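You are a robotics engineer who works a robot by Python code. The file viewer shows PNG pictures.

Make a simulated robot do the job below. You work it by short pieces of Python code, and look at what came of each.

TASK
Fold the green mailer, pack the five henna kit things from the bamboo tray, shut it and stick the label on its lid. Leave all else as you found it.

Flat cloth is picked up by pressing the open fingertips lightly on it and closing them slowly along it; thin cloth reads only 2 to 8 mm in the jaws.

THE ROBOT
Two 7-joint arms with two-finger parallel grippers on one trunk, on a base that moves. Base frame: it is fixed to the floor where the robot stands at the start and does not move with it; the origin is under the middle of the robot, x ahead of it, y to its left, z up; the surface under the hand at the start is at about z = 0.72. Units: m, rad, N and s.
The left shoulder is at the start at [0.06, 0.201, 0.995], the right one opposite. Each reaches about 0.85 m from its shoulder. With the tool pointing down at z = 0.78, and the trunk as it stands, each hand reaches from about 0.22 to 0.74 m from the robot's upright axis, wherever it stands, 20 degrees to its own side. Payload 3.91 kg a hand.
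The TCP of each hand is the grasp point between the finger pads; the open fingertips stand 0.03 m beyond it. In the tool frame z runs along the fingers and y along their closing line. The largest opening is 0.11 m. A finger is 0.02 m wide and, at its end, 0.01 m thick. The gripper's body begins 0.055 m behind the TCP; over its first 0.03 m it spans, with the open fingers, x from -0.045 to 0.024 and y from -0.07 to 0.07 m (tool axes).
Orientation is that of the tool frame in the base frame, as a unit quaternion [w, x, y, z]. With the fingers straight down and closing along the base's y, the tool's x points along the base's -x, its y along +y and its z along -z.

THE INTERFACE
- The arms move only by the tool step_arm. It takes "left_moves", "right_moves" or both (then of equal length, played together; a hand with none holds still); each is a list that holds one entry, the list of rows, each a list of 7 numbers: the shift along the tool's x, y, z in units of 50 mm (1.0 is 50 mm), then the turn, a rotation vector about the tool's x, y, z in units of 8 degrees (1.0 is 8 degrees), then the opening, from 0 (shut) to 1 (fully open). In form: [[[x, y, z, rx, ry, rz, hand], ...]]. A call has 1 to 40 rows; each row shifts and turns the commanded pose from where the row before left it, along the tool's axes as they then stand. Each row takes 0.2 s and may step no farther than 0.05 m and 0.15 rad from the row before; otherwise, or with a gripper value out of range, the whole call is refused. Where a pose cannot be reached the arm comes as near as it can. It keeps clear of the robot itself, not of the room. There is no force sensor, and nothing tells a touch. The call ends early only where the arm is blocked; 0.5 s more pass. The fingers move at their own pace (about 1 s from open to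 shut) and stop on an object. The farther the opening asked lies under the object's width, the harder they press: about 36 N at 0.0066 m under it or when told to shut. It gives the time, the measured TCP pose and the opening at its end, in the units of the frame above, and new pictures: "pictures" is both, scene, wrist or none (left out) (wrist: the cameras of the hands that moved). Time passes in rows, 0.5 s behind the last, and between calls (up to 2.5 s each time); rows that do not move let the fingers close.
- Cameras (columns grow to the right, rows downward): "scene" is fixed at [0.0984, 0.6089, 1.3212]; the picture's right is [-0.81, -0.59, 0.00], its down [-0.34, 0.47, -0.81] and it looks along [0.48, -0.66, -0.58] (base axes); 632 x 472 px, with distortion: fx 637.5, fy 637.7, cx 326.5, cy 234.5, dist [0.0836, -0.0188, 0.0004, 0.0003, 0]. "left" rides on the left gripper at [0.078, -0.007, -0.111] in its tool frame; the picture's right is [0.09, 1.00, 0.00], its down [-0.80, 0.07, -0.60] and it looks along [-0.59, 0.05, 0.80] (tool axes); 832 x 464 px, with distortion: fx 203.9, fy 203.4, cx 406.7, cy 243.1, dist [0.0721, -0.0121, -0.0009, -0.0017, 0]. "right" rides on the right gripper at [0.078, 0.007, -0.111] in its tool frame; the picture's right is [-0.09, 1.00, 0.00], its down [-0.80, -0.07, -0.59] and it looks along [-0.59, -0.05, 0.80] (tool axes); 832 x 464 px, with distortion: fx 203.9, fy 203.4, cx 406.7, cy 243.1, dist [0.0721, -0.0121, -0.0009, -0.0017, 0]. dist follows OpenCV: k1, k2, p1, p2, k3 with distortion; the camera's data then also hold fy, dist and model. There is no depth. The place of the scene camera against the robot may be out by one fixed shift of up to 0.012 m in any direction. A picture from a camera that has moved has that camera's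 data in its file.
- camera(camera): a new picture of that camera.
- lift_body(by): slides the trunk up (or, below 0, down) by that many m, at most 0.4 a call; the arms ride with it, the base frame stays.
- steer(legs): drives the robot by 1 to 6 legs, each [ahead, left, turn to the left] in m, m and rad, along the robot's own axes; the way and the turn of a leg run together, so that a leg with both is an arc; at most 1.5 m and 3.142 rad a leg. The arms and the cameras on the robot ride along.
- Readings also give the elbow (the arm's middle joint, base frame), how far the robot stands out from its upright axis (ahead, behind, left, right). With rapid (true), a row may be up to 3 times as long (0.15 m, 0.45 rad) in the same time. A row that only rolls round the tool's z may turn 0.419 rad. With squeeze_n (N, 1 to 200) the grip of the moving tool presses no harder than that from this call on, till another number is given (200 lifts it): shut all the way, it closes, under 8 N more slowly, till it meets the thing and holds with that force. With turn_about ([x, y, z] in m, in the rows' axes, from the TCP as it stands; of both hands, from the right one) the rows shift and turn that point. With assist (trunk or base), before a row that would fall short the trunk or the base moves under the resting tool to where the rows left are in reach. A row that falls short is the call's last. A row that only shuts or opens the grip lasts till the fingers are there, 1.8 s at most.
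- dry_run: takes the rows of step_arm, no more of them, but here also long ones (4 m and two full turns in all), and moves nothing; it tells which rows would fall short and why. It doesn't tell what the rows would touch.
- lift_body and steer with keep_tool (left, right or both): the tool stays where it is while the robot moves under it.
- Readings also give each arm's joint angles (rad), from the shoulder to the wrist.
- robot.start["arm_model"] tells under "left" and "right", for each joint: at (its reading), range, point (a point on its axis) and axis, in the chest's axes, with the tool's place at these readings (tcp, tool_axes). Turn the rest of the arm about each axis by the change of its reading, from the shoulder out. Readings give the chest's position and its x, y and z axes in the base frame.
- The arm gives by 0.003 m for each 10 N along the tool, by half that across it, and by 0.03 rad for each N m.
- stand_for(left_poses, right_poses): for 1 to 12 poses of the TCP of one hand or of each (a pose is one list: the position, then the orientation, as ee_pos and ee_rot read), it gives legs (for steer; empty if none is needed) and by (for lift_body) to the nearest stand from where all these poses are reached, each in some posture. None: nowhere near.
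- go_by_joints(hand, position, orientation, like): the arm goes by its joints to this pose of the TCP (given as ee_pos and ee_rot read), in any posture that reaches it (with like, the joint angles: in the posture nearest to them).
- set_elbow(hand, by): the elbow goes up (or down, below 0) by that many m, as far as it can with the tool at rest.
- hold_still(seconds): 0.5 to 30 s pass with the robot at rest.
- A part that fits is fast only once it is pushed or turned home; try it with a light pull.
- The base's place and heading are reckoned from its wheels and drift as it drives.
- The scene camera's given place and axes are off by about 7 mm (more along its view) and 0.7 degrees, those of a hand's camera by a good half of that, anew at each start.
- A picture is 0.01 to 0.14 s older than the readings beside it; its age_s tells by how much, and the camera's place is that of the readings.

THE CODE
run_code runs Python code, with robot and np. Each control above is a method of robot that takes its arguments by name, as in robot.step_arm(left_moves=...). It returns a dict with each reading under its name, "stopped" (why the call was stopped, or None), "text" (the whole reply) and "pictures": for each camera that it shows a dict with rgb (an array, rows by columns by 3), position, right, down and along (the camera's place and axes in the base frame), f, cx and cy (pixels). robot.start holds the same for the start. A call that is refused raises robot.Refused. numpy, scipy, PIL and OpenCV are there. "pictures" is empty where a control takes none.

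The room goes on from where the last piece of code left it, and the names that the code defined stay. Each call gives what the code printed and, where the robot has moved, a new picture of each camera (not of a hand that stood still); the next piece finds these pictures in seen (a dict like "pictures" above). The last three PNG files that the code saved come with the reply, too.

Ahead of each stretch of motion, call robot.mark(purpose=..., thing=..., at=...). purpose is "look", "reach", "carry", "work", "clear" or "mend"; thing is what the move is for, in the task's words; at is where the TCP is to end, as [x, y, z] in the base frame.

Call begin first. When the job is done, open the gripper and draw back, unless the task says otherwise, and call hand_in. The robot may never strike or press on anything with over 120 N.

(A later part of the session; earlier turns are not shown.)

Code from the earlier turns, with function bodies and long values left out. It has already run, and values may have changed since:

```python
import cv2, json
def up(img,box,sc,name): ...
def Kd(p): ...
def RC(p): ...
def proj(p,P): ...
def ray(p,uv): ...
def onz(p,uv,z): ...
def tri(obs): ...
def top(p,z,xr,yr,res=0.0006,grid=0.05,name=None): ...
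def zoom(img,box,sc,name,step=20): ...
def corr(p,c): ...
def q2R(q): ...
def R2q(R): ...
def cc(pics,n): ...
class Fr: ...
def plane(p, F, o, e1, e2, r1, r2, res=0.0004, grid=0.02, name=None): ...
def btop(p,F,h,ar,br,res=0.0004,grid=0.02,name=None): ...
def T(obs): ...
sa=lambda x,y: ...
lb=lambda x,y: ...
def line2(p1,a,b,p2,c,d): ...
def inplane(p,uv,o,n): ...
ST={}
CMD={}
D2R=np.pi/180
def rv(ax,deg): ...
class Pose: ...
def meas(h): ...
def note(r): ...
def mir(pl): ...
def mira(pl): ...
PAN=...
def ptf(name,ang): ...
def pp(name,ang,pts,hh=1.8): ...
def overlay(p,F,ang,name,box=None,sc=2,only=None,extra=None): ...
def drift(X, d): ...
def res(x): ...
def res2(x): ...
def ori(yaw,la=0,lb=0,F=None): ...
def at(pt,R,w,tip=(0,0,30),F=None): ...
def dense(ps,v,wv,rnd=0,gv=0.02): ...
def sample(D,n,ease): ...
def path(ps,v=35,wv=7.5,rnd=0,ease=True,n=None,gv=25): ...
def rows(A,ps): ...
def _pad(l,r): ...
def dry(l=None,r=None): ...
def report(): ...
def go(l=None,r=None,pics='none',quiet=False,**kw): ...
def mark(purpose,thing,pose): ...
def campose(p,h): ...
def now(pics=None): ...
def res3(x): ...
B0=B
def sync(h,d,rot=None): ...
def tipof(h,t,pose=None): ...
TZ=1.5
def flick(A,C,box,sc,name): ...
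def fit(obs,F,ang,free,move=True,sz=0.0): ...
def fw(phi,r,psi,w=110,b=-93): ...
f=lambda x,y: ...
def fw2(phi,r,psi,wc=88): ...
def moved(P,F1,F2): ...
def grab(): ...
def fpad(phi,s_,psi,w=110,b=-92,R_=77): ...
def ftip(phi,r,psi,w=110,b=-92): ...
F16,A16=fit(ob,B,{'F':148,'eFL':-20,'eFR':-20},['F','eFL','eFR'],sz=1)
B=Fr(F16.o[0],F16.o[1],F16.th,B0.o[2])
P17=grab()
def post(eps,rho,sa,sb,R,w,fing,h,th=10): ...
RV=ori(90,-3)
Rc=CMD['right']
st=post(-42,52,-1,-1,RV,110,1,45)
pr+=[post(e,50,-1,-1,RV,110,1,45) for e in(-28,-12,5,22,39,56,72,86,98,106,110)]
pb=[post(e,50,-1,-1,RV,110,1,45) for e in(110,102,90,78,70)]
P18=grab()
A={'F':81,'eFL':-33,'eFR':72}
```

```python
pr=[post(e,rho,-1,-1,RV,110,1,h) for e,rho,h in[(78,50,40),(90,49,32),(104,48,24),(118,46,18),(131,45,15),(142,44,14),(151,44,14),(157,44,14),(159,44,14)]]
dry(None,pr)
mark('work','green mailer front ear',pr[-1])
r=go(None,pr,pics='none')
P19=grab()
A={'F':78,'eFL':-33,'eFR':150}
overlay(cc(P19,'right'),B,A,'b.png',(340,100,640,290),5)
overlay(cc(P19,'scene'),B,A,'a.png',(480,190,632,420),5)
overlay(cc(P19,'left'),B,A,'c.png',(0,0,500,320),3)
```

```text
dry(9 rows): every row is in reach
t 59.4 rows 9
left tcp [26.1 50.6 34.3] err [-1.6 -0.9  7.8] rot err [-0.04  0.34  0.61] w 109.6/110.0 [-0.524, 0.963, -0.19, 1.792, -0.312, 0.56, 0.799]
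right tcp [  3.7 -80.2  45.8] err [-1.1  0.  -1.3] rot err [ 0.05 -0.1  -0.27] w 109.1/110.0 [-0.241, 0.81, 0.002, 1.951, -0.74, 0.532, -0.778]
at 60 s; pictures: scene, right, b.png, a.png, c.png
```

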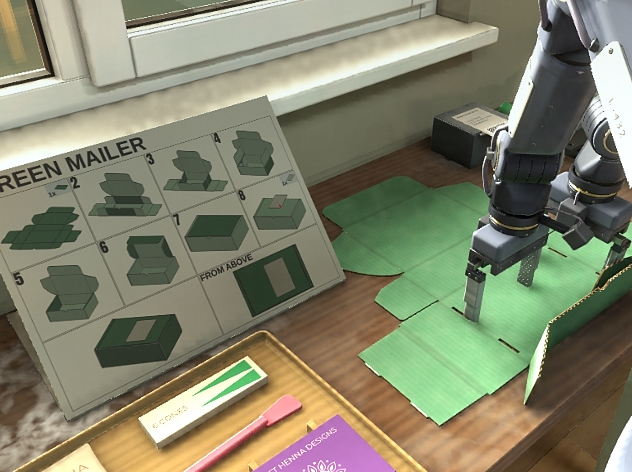

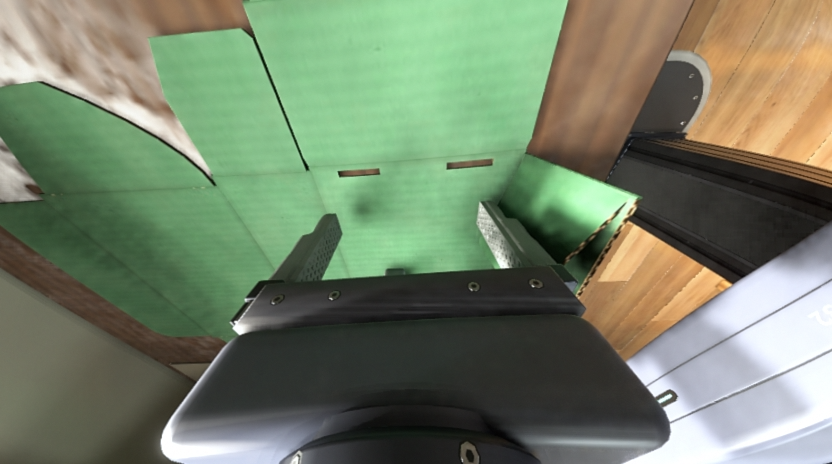

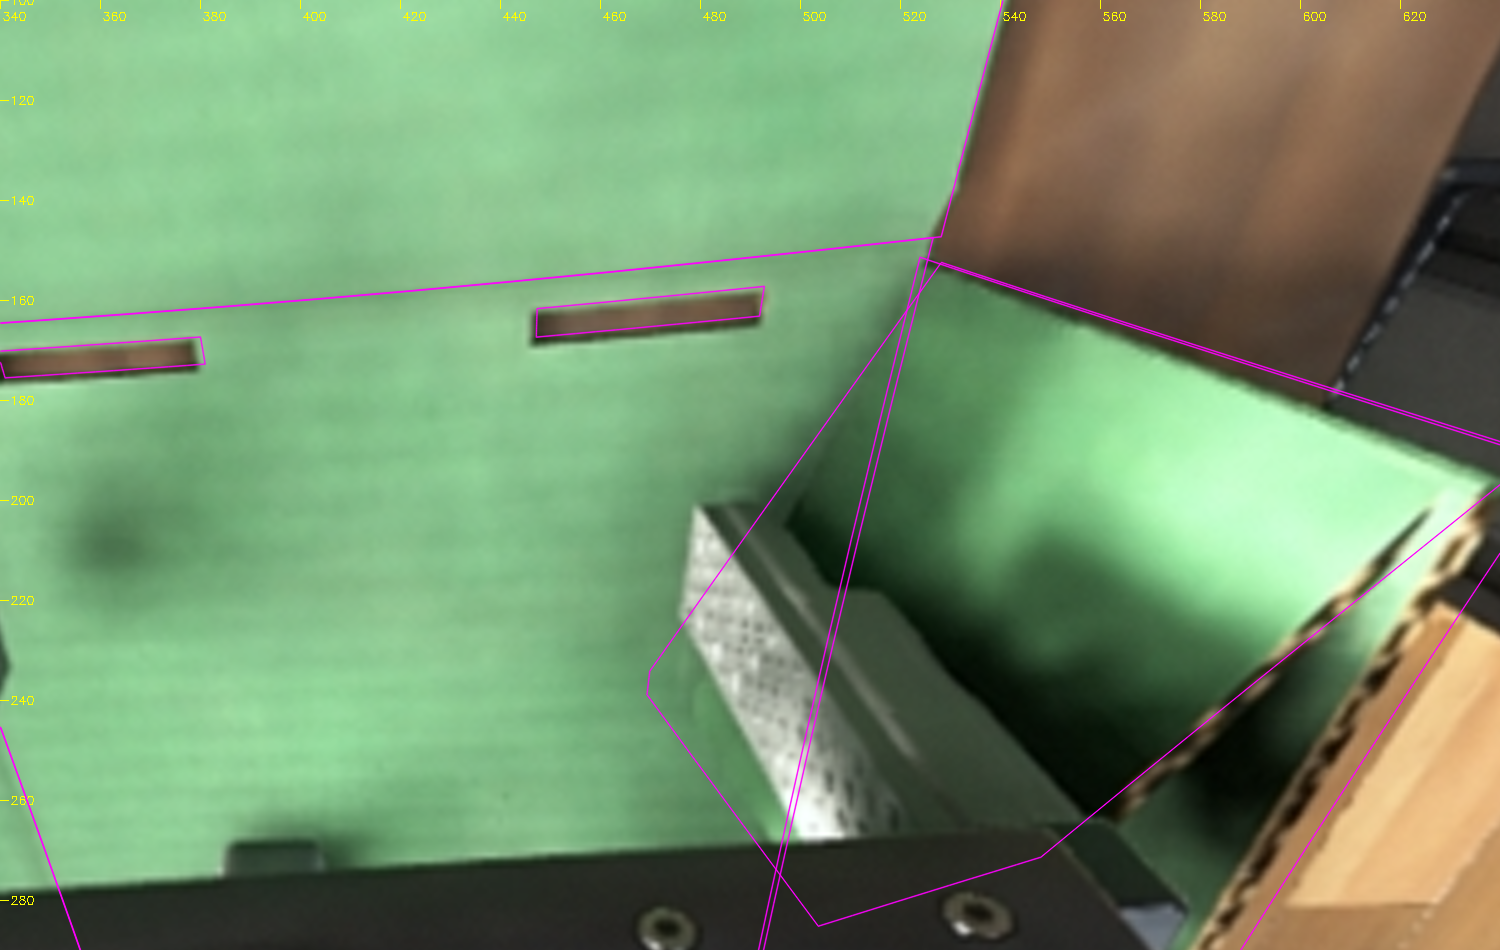

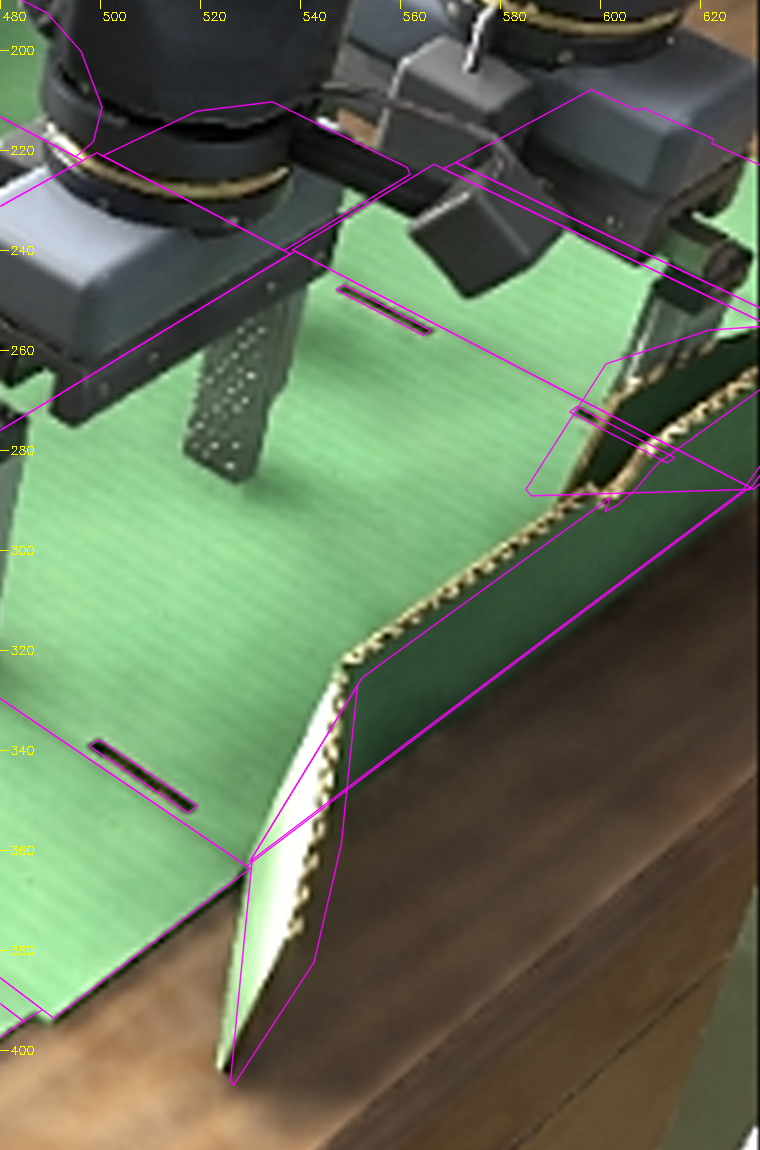

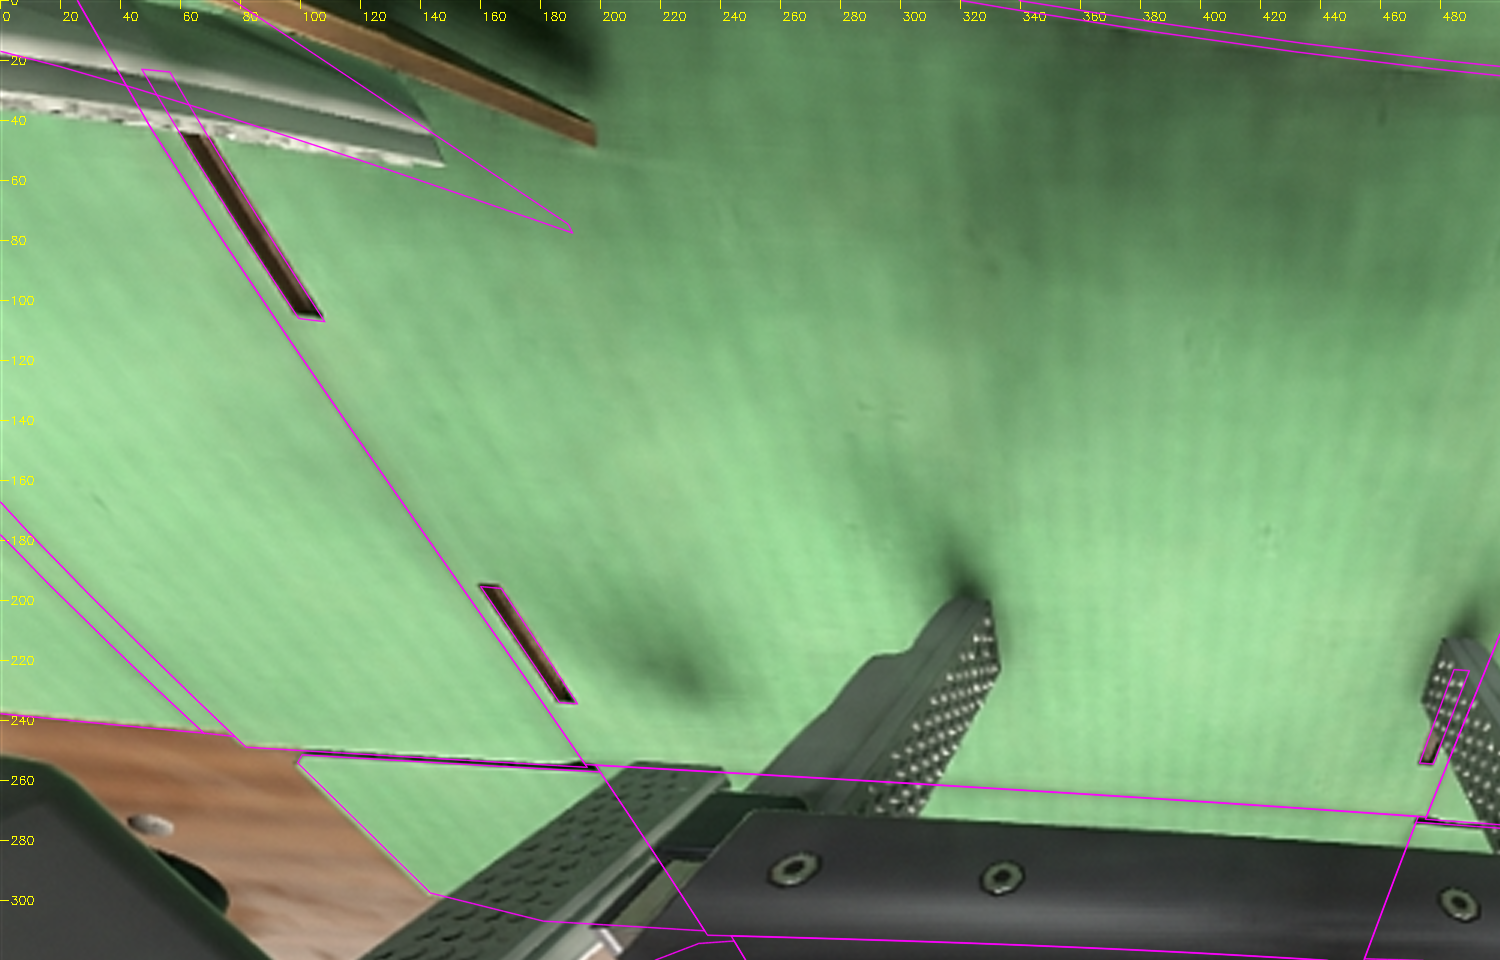

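```python
pr=[post(e,rho,-1,-1,RV,110,1,h) for e,rho,h in[(152,45,15),(138,47,18),(120,50,24),(100,53,32),(82,55,40),(68,56,46),(62,56,48)]]
mark('clear','green mailer front ear',pr[-1])
r=go(None,pr,pics='none')
P20=grab()
A={'F':82,'eFL':-30,'eFR':85}
overlay(cc(P20,'right'),B,A,'b.png',(340,130,620,290),5)
overlay(cc(P20,'scene'),B,A,'a.png',(480,190,632,420),5)
overlay(cc(P20,'left'),B,A,'c.png',(0,0,500,320),3)
```

```text
t 61.3 rows 7
left tcp [26.1 50.6 34.3] err [-1.6 -0.9  7.8] rot err [-0.04  0.34  0.61] w 109.6/110.0 [-0.524, 0.963, -0.19, 1.792, -0.312, 0.56, 0.799]
right tcp [  21.5 -154.9   81.2] err [-2.6  0.1  0.1] rot err [ 0.03  0.07 -0.34] w 109.2/110.0 [-0.026, 0.675, 0.07, 1.904, -0.679, 0.651, -1.047]
at 61 s; pictures: scene, right, b.png, a.png, c.png
```

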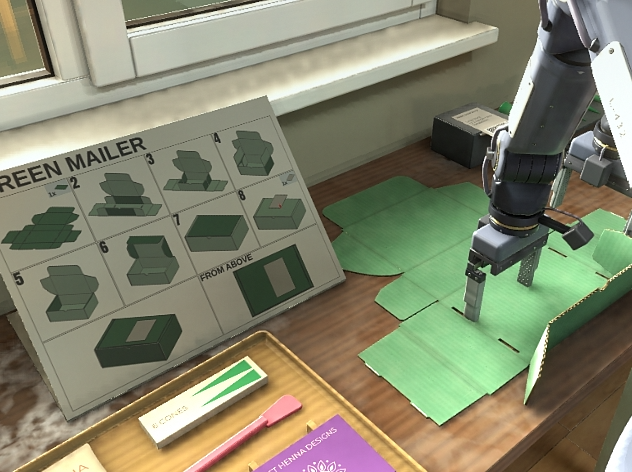

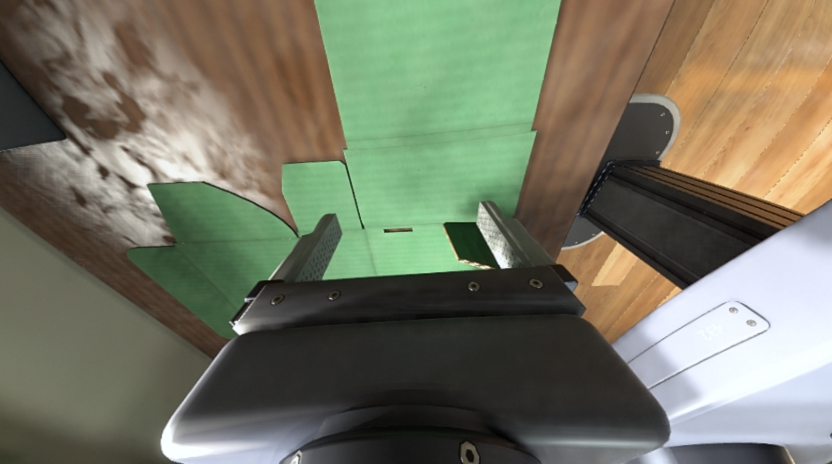

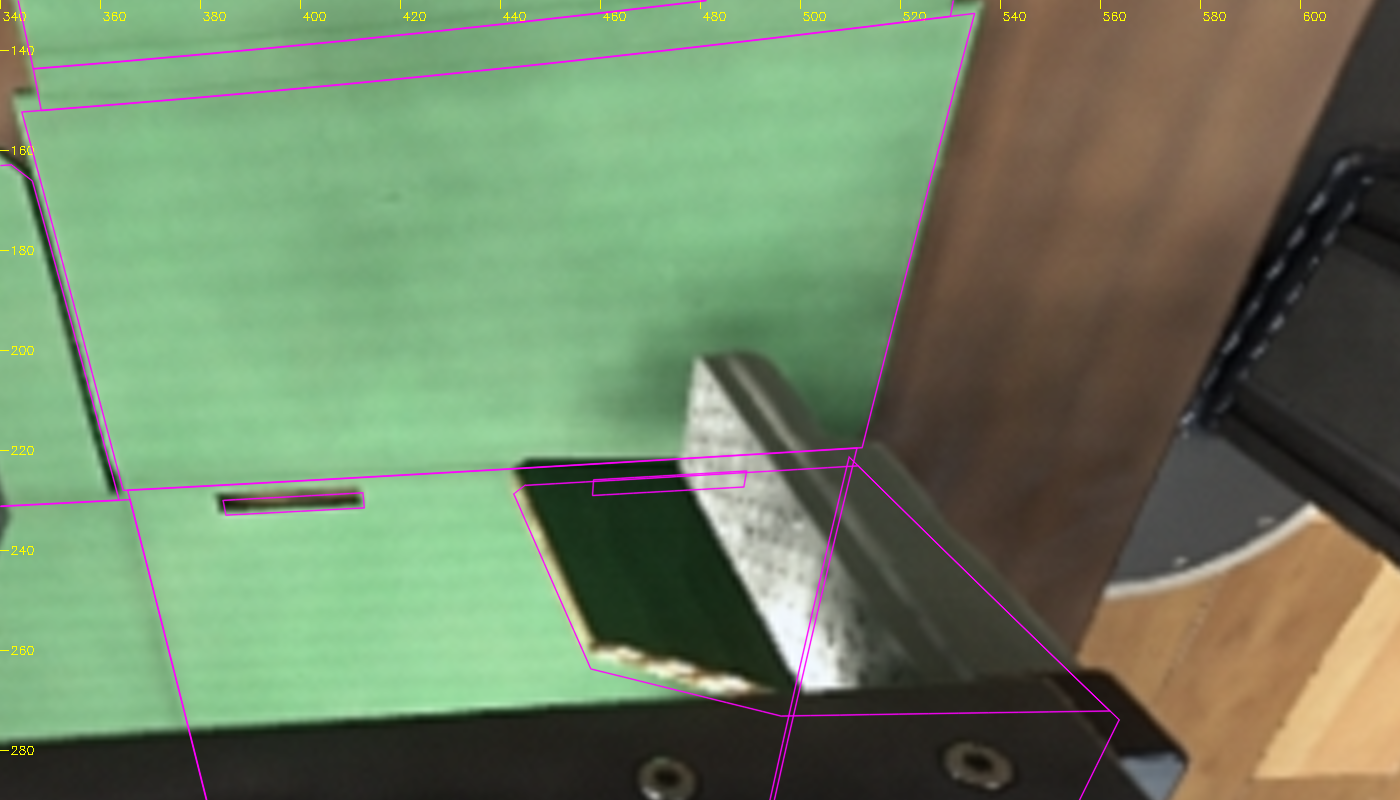

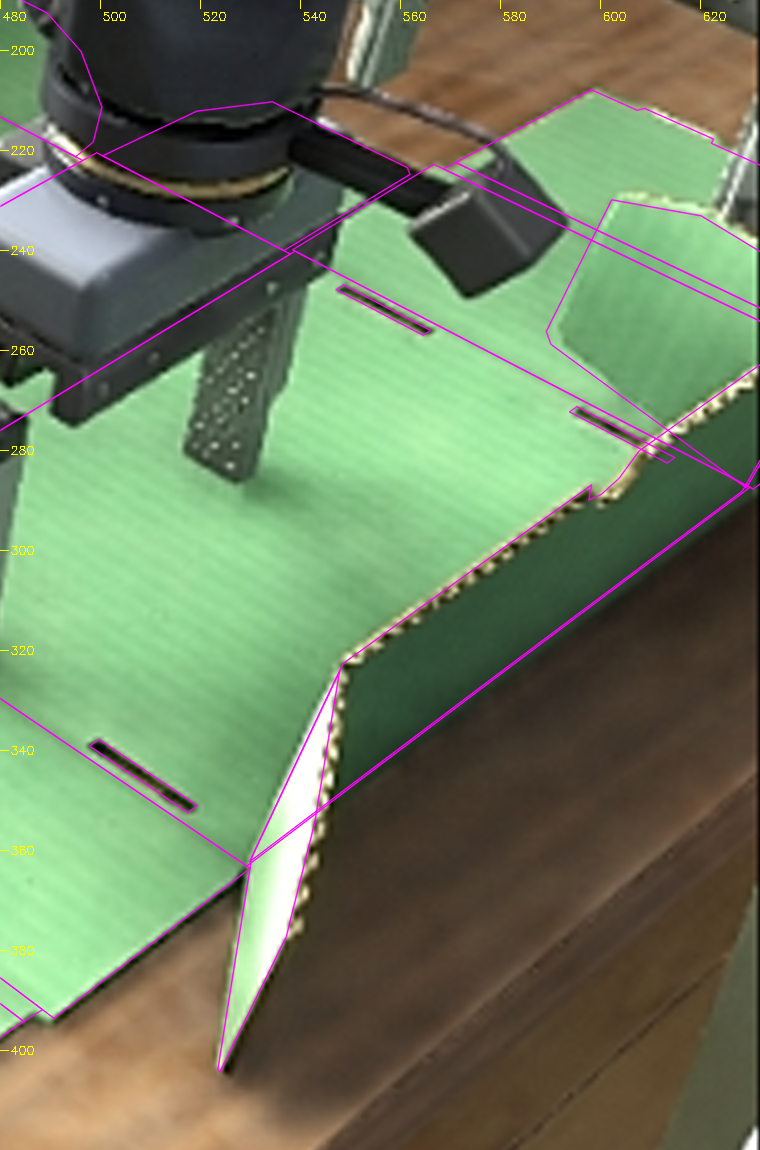

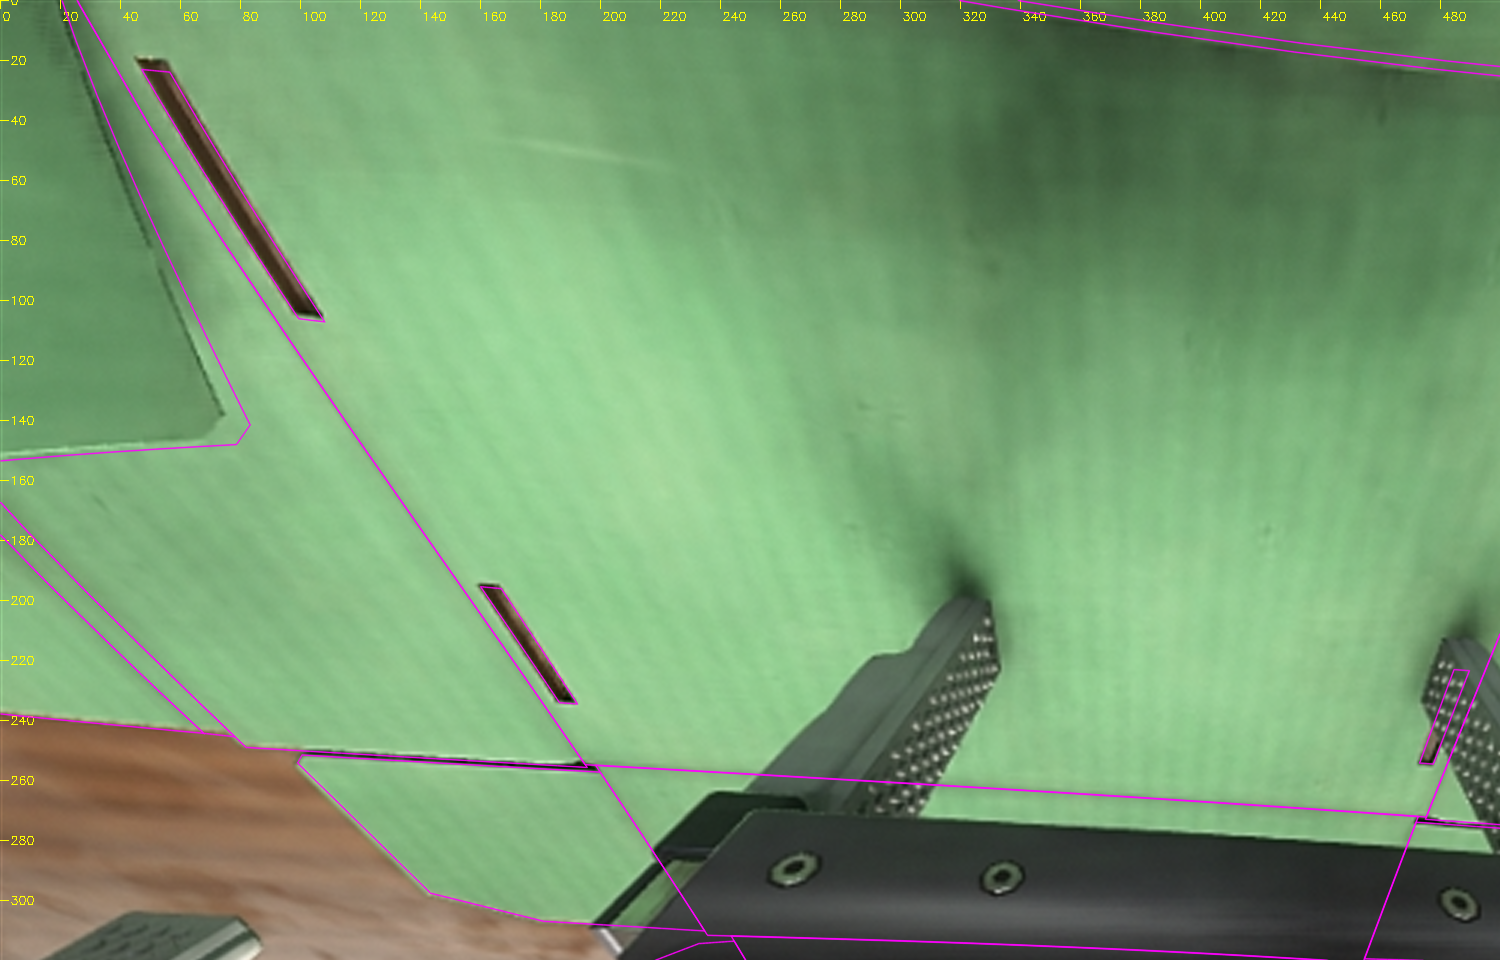

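```python
from matplotlib.path import Path as MPath
def _grid(pl,st=4):
    pl=np.array(pl,float); lo,hi=pl.min(0),pl.max(0)
    g=np.stack(np.meshgrid(np.arange(lo[0],hi[0]+1,st),np.arange(lo[1],hi[1]+1,st)),-1).reshape(-1,2)
    g=g[MPath(pl).contains_points(g)]
    e=np.concatenate([np.linspace(pl[i],pl[(i+1)%len(pl)],max(2,int(np.linalg.norm(pl[i]-pl[(i+1)%len(pl)])/2))) for i in range(len(pl))])
    return np.r_[g,e]
GR={n:_grid(PAN[n][3]) for n in PAN}
def hboxes(w):
    o={}
    for sg,nm in((1,'+'),(-1,'-')):
        for k,(x,t,z0,z1) in dict(tip=(10,10,4,30),fin=(11,15,-42,4),car=(13,16,-60,-42)).items():
            ys=sorted([sg*w/2,sg*(w/2+t)]); o[k+nm]=((-x,ys[0],z0),(x,ys[1],z1))
    o['body']=((-45,-70,-103),(27,70,-55)); o['wrist']=((-43,-43,-245),(43,43,-103)); o['cam']=((43,-22,-146),(100,22,-108))
    return o
def sdb(P,bx):
    lo,hi=np.array(bx[0],float),np.array(bx[1],float); q=np.abs(P-(lo+hi)/2)-(hi-lo)/2
    return np.linalg.norm(np.maximum(q,0),axis=1)+np.minimum(q.max(1),0)
def hpts(P):
    out=[]
    for lo,hi in hboxes(P.w*1000).values():
        g=np.stack(np.meshgrid(*[np.linspace(lo[i],hi[i],max(2,int((hi[i]-lo[i])/12)+2)) for i in range(3)]),-1).reshape(-1,3); out.append(g)
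    return P.p+np.concatenate(out)@P.R.T/1000
def _quad(o,e1,e2,n1=40,n2=40):
    return (np.array(o)+np.linspace(0,1,n1)[:,None,None]*np.array(e1)+np.linspace(0,1,n2)[None,:,None]*np.array(e2)).reshape(-1,3)
Bs=Fr(0.3752,-0.1697,-20.56*D2R,0.721)
ENV={'card':Bs.w(_quad((88,203,0),(-43,418,0),(188,19,235),60,50)/1000),
     'disp':Bs.w(np.concatenate([_quad((247,-194,h),(105,10,0),(11,-124,0),15,15) for h in(0,22,44,67)])/1000),
     'sill':Bs.w(np.concatenate([_quad((328+70,-500,h),(-140,1000,0),(60,8,0),100,4) for h in(184,208)])/1000)}
def clear(P,ang,F=None,lim=12,other=None,skip=(),T=None):
    F=F or B; hb=hboxes(P.w*1000); out=[]
    sets={n:F.w(pp(n,ang,GR[n],0.75)/1000) for n in PAN if n not in skip}
    if T is not None: sets={n:T(v) for n,v in sets.items()}
    sets.update(ENV)
    if other is not None: sets['other']=hpts(other)
    for n,X in sets.items():
        Q=(X-P.p)@P.R*1000; d={k:sdb(Q,b_).min() for k,b_ in hb.items()}; k=min(d,key=d.get)
        if d[k]<lim: out.append('%s/%s %.1f'%(n,k,d[k]))
    zt=(hpts(P)[:,2].min()-B0.o[2])*1000-TZ
    if zt<lim: out.append('table %.1f'%zt)
    return '; '.join(out)
# (a) right hand takes the front wall
Rg=at((-78-22*np.sin(5*D2R),-50,22),ori(90,-5),30)
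Rc=CMD['right']
pr=path([Rc,Rc.sh((-8,0,45),w=90),Rg.sh((-7,0,72),w=45),Rg.sh((-2,0,0),w=30)],v=28,rnd=0.5)
A={'F':82,'eFL':-30,'eFR':82}
for q in pr: print(np.round(B.l(q.p)*1000),round(q.w*1000),clear(q,A,other=CMD['left']))
dry(None,pr)
```

```text
Traceback (most recent call last):
  File "code45", line 2, in <module>
    from matplotlib.path import Path as MPath
ModuleNotFoundError: No module named 'matplotlib'
at 61 s; pictures: none, as the robot has not moved
```

```python
def _grid(pl,st=4):
    pl=np.array(pl,float); lo,hi=pl.min(0),pl.max(0)
    g=np.stack(np.meshgrid(np.arange(lo[0],hi[0]+1,st),np.arange(lo[1],hi[1]+1,st)),-1).reshape(-1,2)
    g=g[[cv2.pointPolygonTest(pl.astype(np.float32),(float(a),float(b)),False)>=0 for a,b in g]]
    e=np.concatenate([np.linspace(pl[i],pl[(i+1)%len(pl)],max(2,int(np.linalg.norm(pl[i]-pl[(i+1)%len(pl)])/2))) for i in range(len(pl))])
    return np.r_[g,e]
GR={n:_grid(PAN[n][3]) for n in PAN}
def hboxes(w):
    o={}
    for sg,nm in((1,'+'),(-1,'-')):
        for k,(x,t,z0,z1) in dict(tip=(10,10,4,30),fin=(11,15,-42,4),car=(13,16,-60,-42)).items():
            ys=sorted([sg*w/2,sg*(w/2+t)]); o[k+nm]=((-x,ys[0],z0),(x,ys[1],z1))
    o['body']=((-45,-70,-103),(27,70,-55)); o['wrist']=((-43,-43,-245),(43,43,-103)); o['cam']=((43,-22,-146),(100,22,-108))
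    return o
def sdb(P,bx):
    lo,hi=np.array(bx[0],float),np.array(bx[1],float); q=np.abs(P-(lo+hi)/2)-(hi-lo)/2
    return np.linalg.norm(np.maximum(q,0),axis=1)+np.minimum(q.max(1),0)
def hpts(P):
    out=[]
    for lo,hi in hboxes(P.w*1000).values():
        g=np.stack(np.meshgrid(*[np.linspace(lo[i],hi[i],max(2,int((hi[i]-lo[i])/12)+2)) for i in range(3)]),-1).reshape(-1,3); out.append(g)
    return P.p+np.concatenate(out)@P.R.T/1000
def _quad(o,e1,e2,n1=40,n2=40):
    return (np.array(o)+np.linspace(0,1,n1)[:,None,None]*np.array(e1)+np.linspace(0,1,n2)[None,:,None]*np.array(e2)).reshape(-1,3)
Bs=Fr(0.3752,-0.1697,-20.56*D2R,0.721)
ENV={'card':Bs.w(_quad((88,203,0),(-43,418,0),(188,19,235),60,50)/1000),
     'disp':Bs.w(np.concatenate([_quad((247,-194,h),(105,10,0),(11,-124,0),15,15) for h in(0,22,44,67)])/1000),
     'sill':Bs.w(np.concatenate([_quad((328+70,-500,h),(-140,1000,0),(60,8,0),100,4) for h in(184,208)])/1000)}
def clear(P,ang,F=None,lim=12,other=None,skip=(),T=None):
    F=F or B; hb=hboxes(P.w*1000); out=[]
    sets={n:F.w(pp(n,ang,GR[n],0.75)/1000) for n in PAN if n not in skip}
    if T is not None: sets={n:T(v) for n,v in sets.items()}
    sets.update(ENV)
    if other is not None: sets['other']=hpts(other)
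    for n,X in sets.items():
        Q=(X-P.p)@P.R*1000; d={k:sdb(Q,b_).min() for k,b_ in hb.items()}; k=min(d,key=d.get)
        if d[k]<lim: out.append('%s/%s %.1f'%(n,k,d[k]))
    zt=(hpts(P)[:,2].min()-B0.o[2])*1000-TZ
    if zt<lim: out.append('table %.1f'%zt)
    return '; '.join(out)
def show(ps,ang,**kw):
    for i,q in enumerate(ps): print(i,np.round(B.l(q.p)*1000),round(q.w*1000),clear(q,ang[i] if isinstance(ang,list) else ang,**kw))
Rg=at((-78-22*np.sin(5*D2R),-50,22),ori(90,-5),36)
Rc=CMD['right']
pr=path([Rc,Rc.sh((-5,-2,48),w=100),Rg.sh((-7,-25,75),w=50),Rg.sh((-7,0,60),w=40),Rg.sh((-2,0,0),w=36)],v=30,rnd=0.4)
A={'F':82,'eFL':-30,'eFR':82}
show(pr,A,other=CMD['left'])
dry(None,pr)
```

```text
0 [  23. -155.   92.] 108 
1 [  20. -156.  116.] 103 
2 [   2. -144.  129.] 92 
3 [ -19. -128.  128.] 82 
4 [ -41. -112.  128.] 72 
5 [-63. -95. 127.] 62 
6 [-83. -77. 126.] 52 
7 [-89. -56. 112.] 41 
8 [-87. -50.  86.] 38 
9 [-85. -50.  63.] 37 
10 [-85. -50.  52.] 36 
dry(11 rows): every row is in reach
at 61 s; pictures: scene
```

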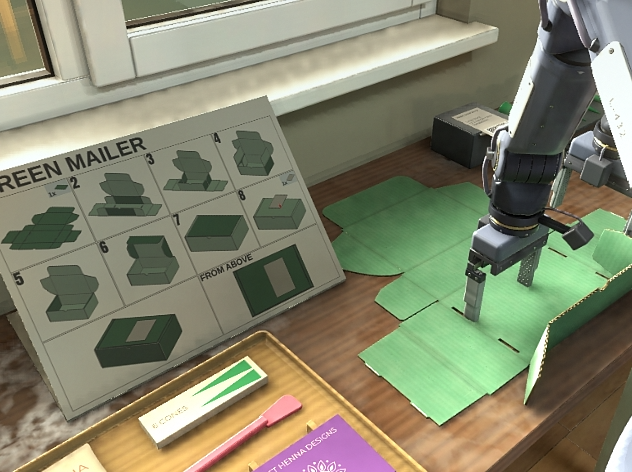

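```python
pr=path([Rc,Rc.sh((-5,-2,48),w=100),Rg.sh((-7,-25,75),w=50),Rg.sh((-7,0,60),w=40),Rg.sh((0,0,0),w=28)],v=30,rnd=0.4)
pr+=[Rg.sh(w=0)]
LV=ori(0,-2,8)
Lc=CMD['left']
st=post(-48,48,-1,1,LV,0,0,38)
pl1=path([Lc,Lc.sh((0,8,40),w=95),Pose(B.w([-0.015,0.135,0.128]),LV,0.05),st.sh((8,0,65),w=10),st],v=32,rnd=0.5,ease=False)
EPS=[(-32,48,32),(-14,48,28),(6,48,26),(27,48,24),(48,48,22),(69,48,20),(90,47,18),(110,46,16),(128,45,15),(143,44,14),(155,44,14),(162,44,14),(165,44,14),(165,44,14),(156,45,15),(138,47,18),(118,50,24),(98,53,32),(80,56,42),(68,58,52)]
pl2=[post(e,rho,-1,1,LV,0,0,h) for e,rho,h in EPS]
A={'F':85,'eFL':-30,'eFR':82}
show(pl1,A,other=pr[-1])
show(pl2,[dict(A,eFL=e) for e,_,_ in EPS],other=pr[-1])
dry([Lc]*len(pr)+pl1+pl2,pr)
```

```text
0 [27. 59. 55.] 99 
1 [19. 75. 79.] 86 
2 [ 7. 96. 96.] 73 
3 [ -5. 117. 113.] 61 
4 [-25. 134. 127.] 47 
5 [-54. 138. 130.] 35 
6 [-84. 140. 131.] 23 
7 [-112.  143.  125.] 10 
8 [-121.  143.   97.] 5 eFL/tip+ 5.5
9 [-125.  143.   68.] 0 eFL/fin+ 5.6
0 [-117.  155.   62.] 0 eFL/fin+ -6.6
1 [-103.  166.   58.] 0 eFL/fin+ -5.1
2 [-86. 171.  56.] 0 eFL/fin- -3.8
3 [-70. 171.  54.] 0 eFL/fin- -2.1
4 [-53. 165.  52.] 0 eFL/fin- -1.1
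5 [-39. 152.  50.] 0 eFL/fin- -0.4
6 [-32. 133.  48.] 0 eFL/fin- 0.2
7 [-31. 119.  46.] 0 eFL/fin- 1.3
8 [-34. 106.  45.] 0 eFL/fin- 1.0; table 11.8
9 [-41.  96.  44.] 0 base/tip+ 11.6; eFL/fin- 1.5; table 10.8
10 [-48.  88.  44.] 0 base/tip+ 11.7; eFL/tip- 1.9; table 10.8
11 [-53.  85.  44.] 0 base/tip+ 11.6; eFL/fin- 1.6; table 10.8
12 [-55.  83.  44.] 0 base/tip+ 11.6; eFL/fin- 1.6; table 10.8
13 [-55.  83.  44.] 0 base/tip+ 11.6; eFL/fin- 1.6; table 10.8
14 [-48.  87.  45.] 0 eFL/fin- 1.8; table 11.8
15 [-36.  97.  48.] 0 eFL/fin- 1.8
16 [-28. 111.  54.] 0 eFL/fin- 0.9
17 [-25. 127.  62.] 0 eFL/fin- 0.5
18 [-26. 144.  72.] 0 eFL/fin- 0.1
19 [-30. 157.  82.] 0 eFL/tip- 0.4
dry(42 rows): every row is in reach
at 61 s; pictures: scene
```

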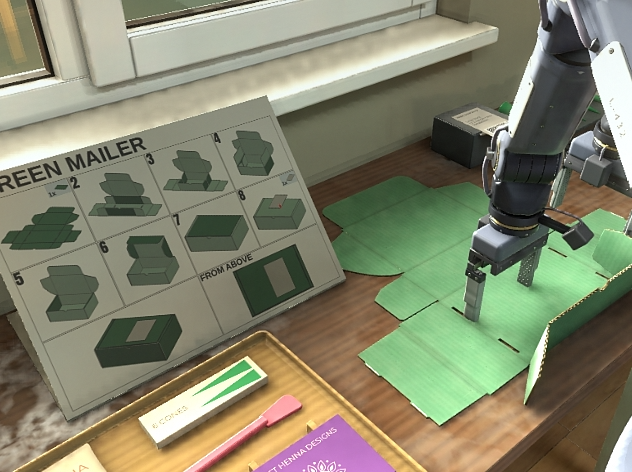

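```python
mark('reach','green mailer front wall',pr[-1])
r=go(None,pr,squeeze_n=200)
if not r['stopped'] and ST['right_width']<0.004:
    st=post(-55,48,-1,1,LV,0,0,38)
    pl1=path([Lc,Lc.sh((0,8,40),w=95),Pose(B.w([-0.015,0.135,0.128]),LV,0.05),st.sh((4,0,65),w=10),st],v=32,rnd=0.5,ease=False)
    mark('work','green mailer front ear',pl2[13])
    r=go(pl1+[post(-44,48,-1,1,LV,0,0,34)]+pl2,None)
```

```text
t 64.8 rows 12
left tcp [26.1 50.6 34.3] err [-1.6 -0.9  7.8] rot err [0.1  0.13 0.61] w 109.6/110.0 [-0.524, 0.963, -0.19, 1.791, -0.312, 0.56, 0.799]
right tcp [-83.5 -48.4  51.6] err [-1.   1.6 -0.3] rot err [ 0.24  0.29 -0.35] w 2.7/0.0 [-0.466, 0.742, -0.08, 2.248, -0.958, 0.356, -0.354]
t 71.5 rows 31
left tcp [-32.9 157.2  83.2] err [-2.4  0.4  1.5] rot err [-0.07 -0.1   0.12] w 0.0/0.0 [-0.234, 0.557, -0.094, 2.225, -0.483, 0.379, 0.714]
right tcp [-83.8 -48.5  51.6] err [-1.3  1.5 -0.3] rot err [ 0.08  0.27 -0.36] w 2.7/0.0 [-0.468, 0.742, -0.08, 2.25, -0.958, 0.356, -0.353]
at 71 s; pictures: scene, right, left
```

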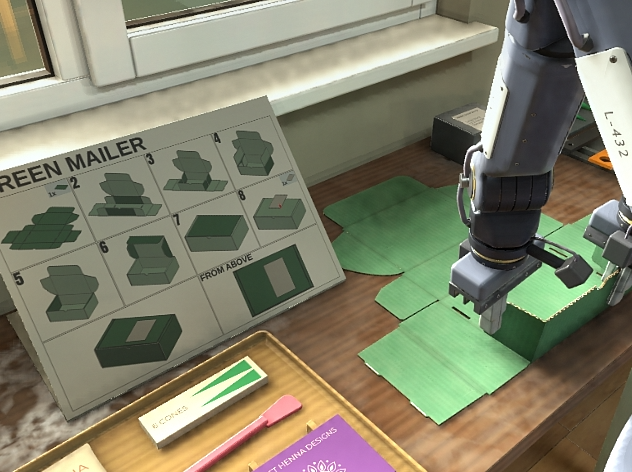

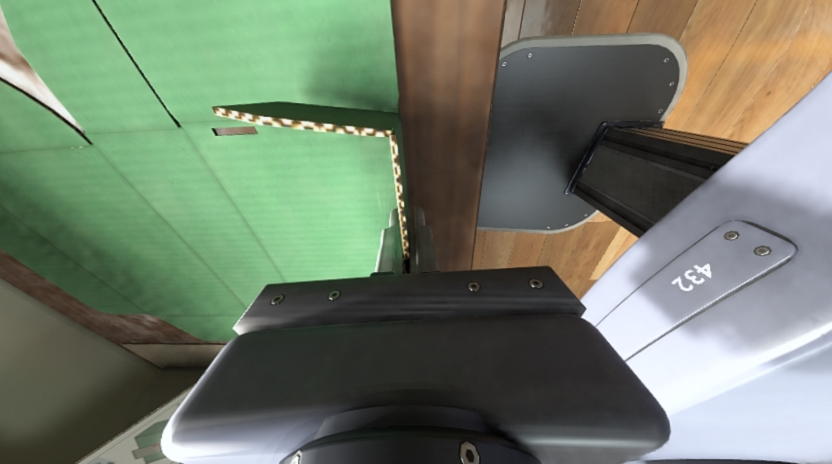

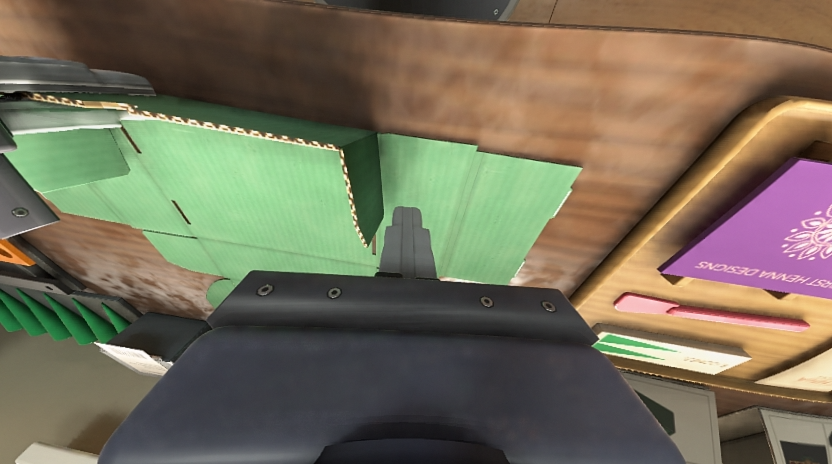

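```python
P21=grab()
A={'F':85,'eFL':85,'eFR':82}
overlay(cc(P21,'left'),B,A,'b.png',(0,60,640,320),2.6)
overlay(cc(P21,'right'),B,A,'c.png',(0,0,560,290),2.6)
def rotw(P,axis,pt,deg):
    Rm=B.R@rv(axis,deg)@B.R.T; c=B.w(np.array(pt,float)/1000); return Pose(c+Rm@(P.p-c),Rm@P.R,P.w)
def Troll(axis,pt,deg):
    Rm=B.R@rv(axis,deg)@B.R.T; c=B.w(np.array(pt,float)/1000); return lambda X:c+(X-c)@Rm.T
Rhold=CMD['right']
ROLL=9
Rr=rotw(Rhold,(1,0,0),(0,-119,1),ROLL)
def spad(phi,s_,psi,sb,a,hinge,R_,w=110):
    e=np.array([a,sb*(hinge+R_*np.cos(phi*D2R)),TZ+R_*np.sin(phi*D2R)]); t=e+s_*np.array([0,-sb*np.sin(psi*D2R),-np.cos(psi*D2R)])
    return at(t,ori(0,0,sb*psi),w,tip=(0,sb*w/2,30))
def stip(phi,r_,psi,sb,a,hinge,w=110,la=0):
    return at((a,sb*(hinge+r_*np.cos(phi*D2R)+np.sin(phi*D2R)),TZ+1+r_*np.sin(phi*D2R)-np.cos(phi*D2R)),ori(0,la,sb*psi),w,tip=(0,sb*w/2,30))
Lin=spad(25,20,35,1,112,118,73.5)
Lpre=Lin.sh((0,27,3))
Lc=CMD['left']
pl=path([Lc,Lc.sh((15,25,45),w=20),Lpre.sh((-20,10,55),w=100),Lpre],v=32,rnd=0.5)
pr=path([Rhold,Rr],v=6,wv=2,n=len(pl))
Ar=dict(A,oR=ROLL,eKR=ROLL,dR=ROLL)
show(pl+[Lin],Ar,T=Troll((1,0,0),(0,-119,1),ROLL),other=Rr)
dry(pl,pr)
```

```text
0 [-27. 162.  91.] 4 
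1 [-19. 174. 112.] 14 
2 [  1. 181. 126.] 32 
3 [ 28. 182. 128.] 52 
4 [ 54. 182. 129.] 72 
5 [ 81. 182. 128.] 93 
6 [ 99. 178. 109.] 104 
7 [108. 174.  86.] 108 
8 [112. 172.  75.] 110 table 11.9
9 [112. 145.  72.] 110 eKL/fin+ 8.2; table 8.9
dry(9 rows): every row is in reach
at 71 s; pictures: scene, b.png, c.png
```

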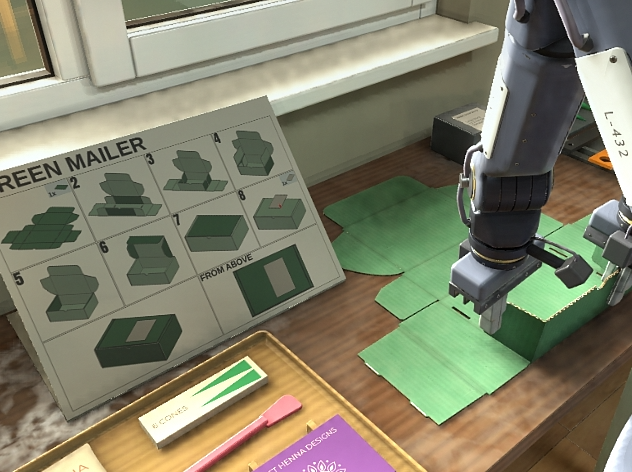

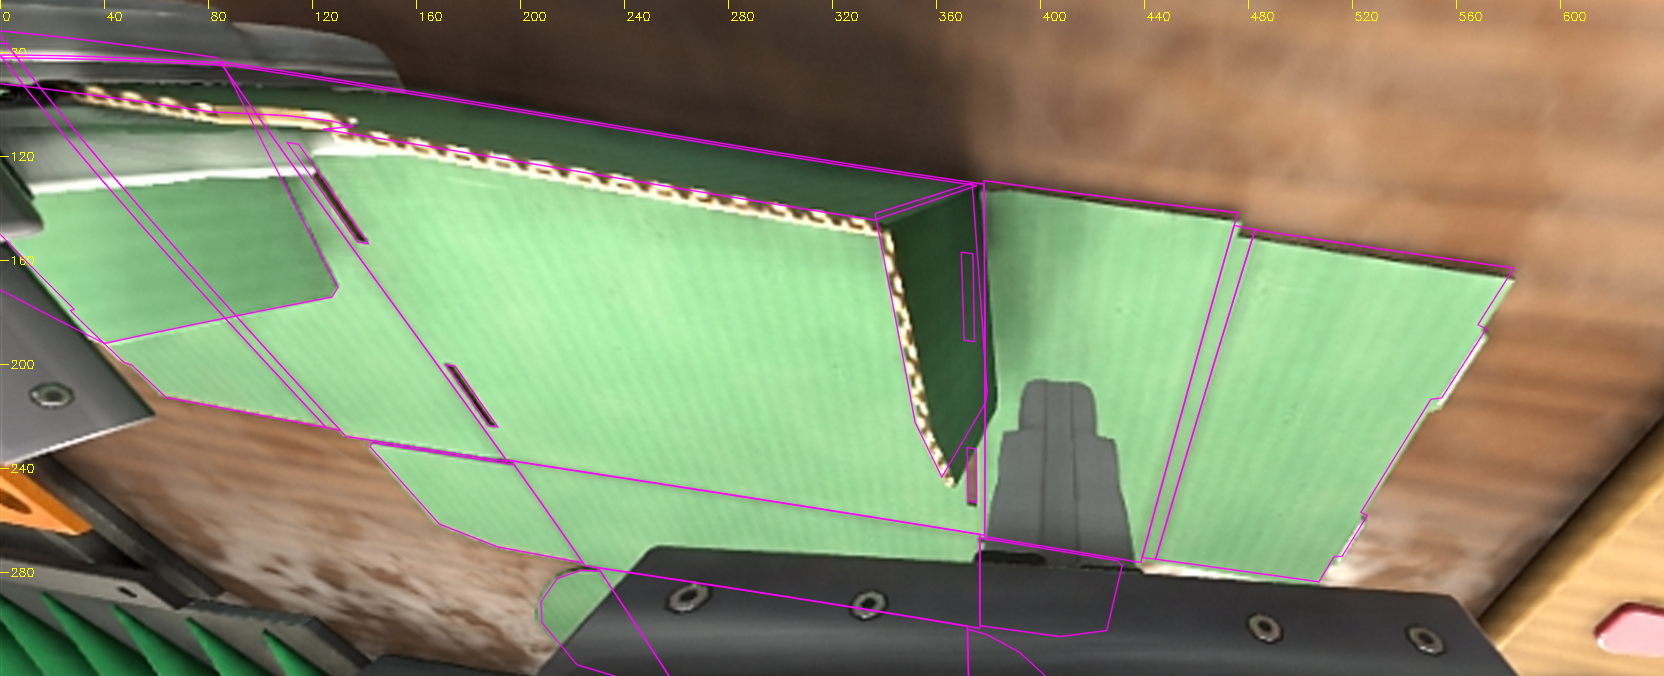

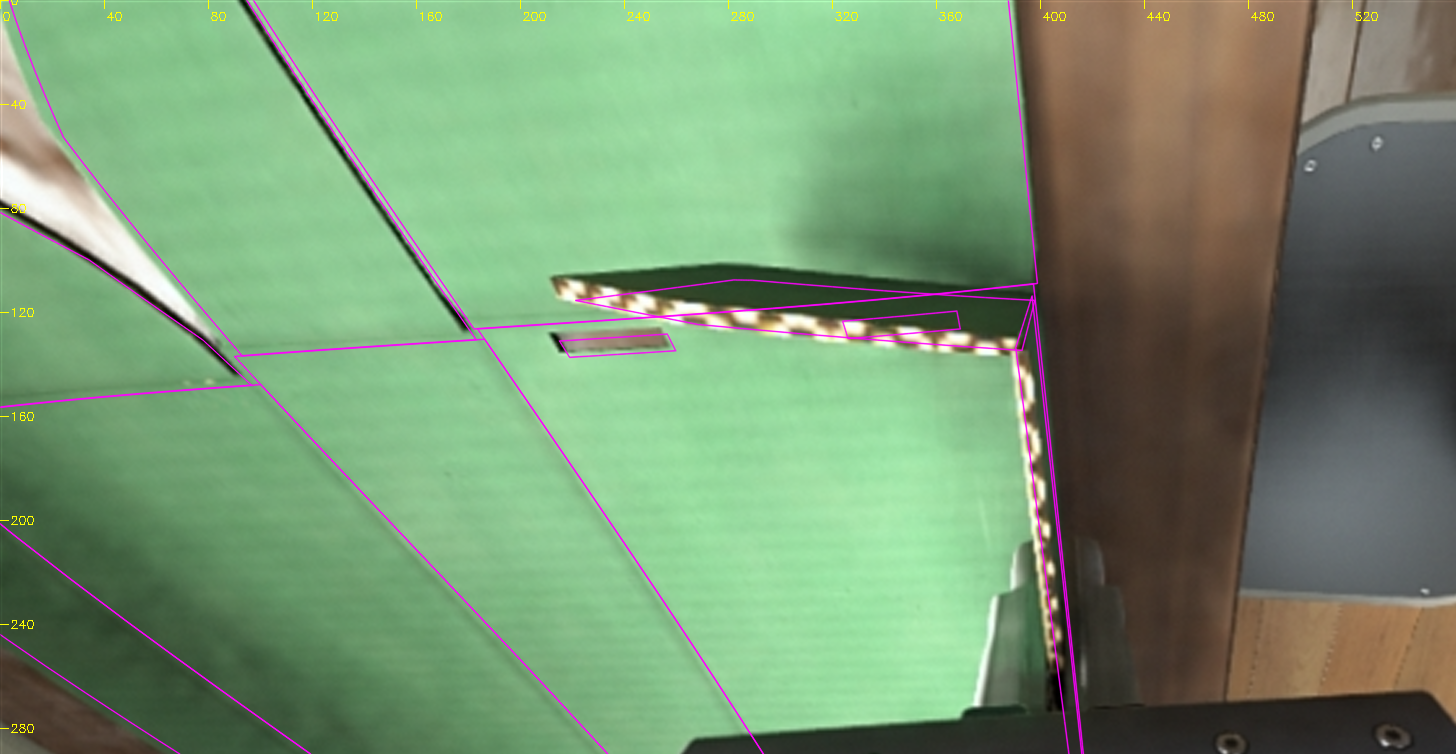

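```python
pr=path([Rhold,Rr],v=6,wv=1.5,n=len(pl))
mark('reach','green mailer back ear',pl[-1])
r=go(pl,pr)
```

```text
t 74.1 rows 9
left tcp [109.1 173.5  75.6] err [-2.9  1.2  0.3] rot err [-0.01 -0.33  0.2 ] w 107.9/110.0 [0.438, 0.798, 0.332, 1.702, 0.052, 0.649, -0.141]
right tcp [-82.7 -57.7  62.6] err [-0.2  1.1  0.5] rot err [-0.64  0.01 -0.03] w 2.7/0.0 [-0.251, 0.654, 0.03, 2.292, -0.913, 0.288, -0.527]
at 74 s; pictures: scene, right, left
```

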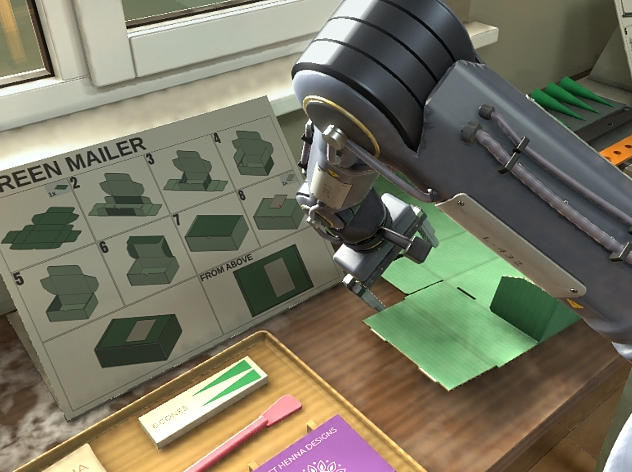

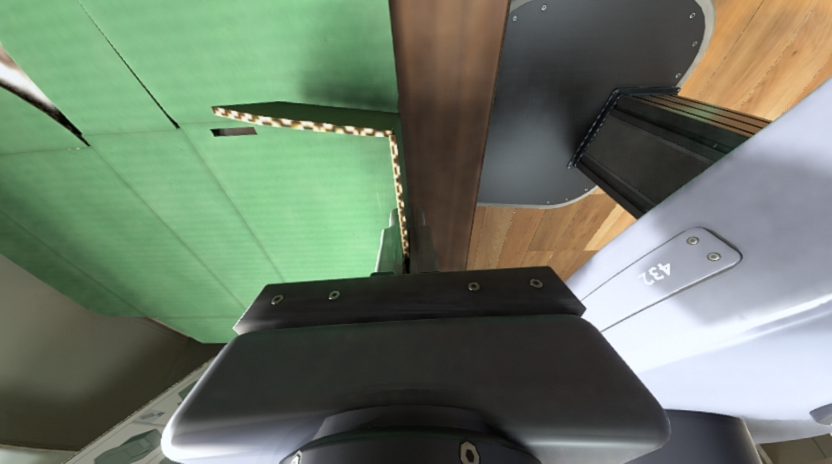

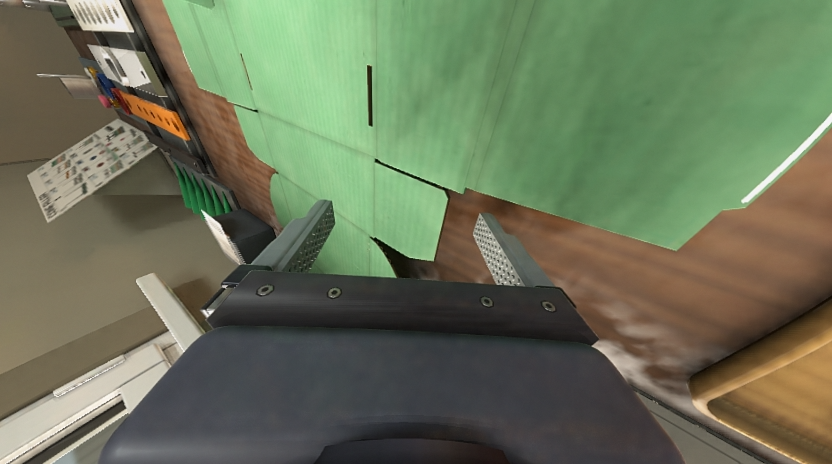

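```python
import copy
def rolled(F,axis,pt,deg):
    G=copy.copy(F); Rm=F.R@rv(axis,deg)@F.R.T; c=F.w(np.array(pt,float)/1000); G.o=c+Rm@(F.o-c); G.R=Rm@F.R; return G
P22=dict(seen); now()
G=rolled(B,(1,0,0),(0,-119,1),8.4)
Ar=dict(A,oR=8,eKR=8,dR=8,eFL=82,eFR=81)
overlay(cc(P22,'left'),G,Ar,'b.png',(150,0,832,300),2.4)
overlay(cc(P22,'scene'),G,Ar,'a.png',(330,180,632,420),4)
```

```text
left settled tcp [111.6 171.8  72.8] err [-0.4 -0.5 -2.5] [-0.12 -0.16 -0.03]
right settled tcp [-82.2 -58.4  63.8] err [0.3 0.4 1.8] [-0.62 -0.08 -0.2 ]
at 74 s; pictures: b.png, a.png
```

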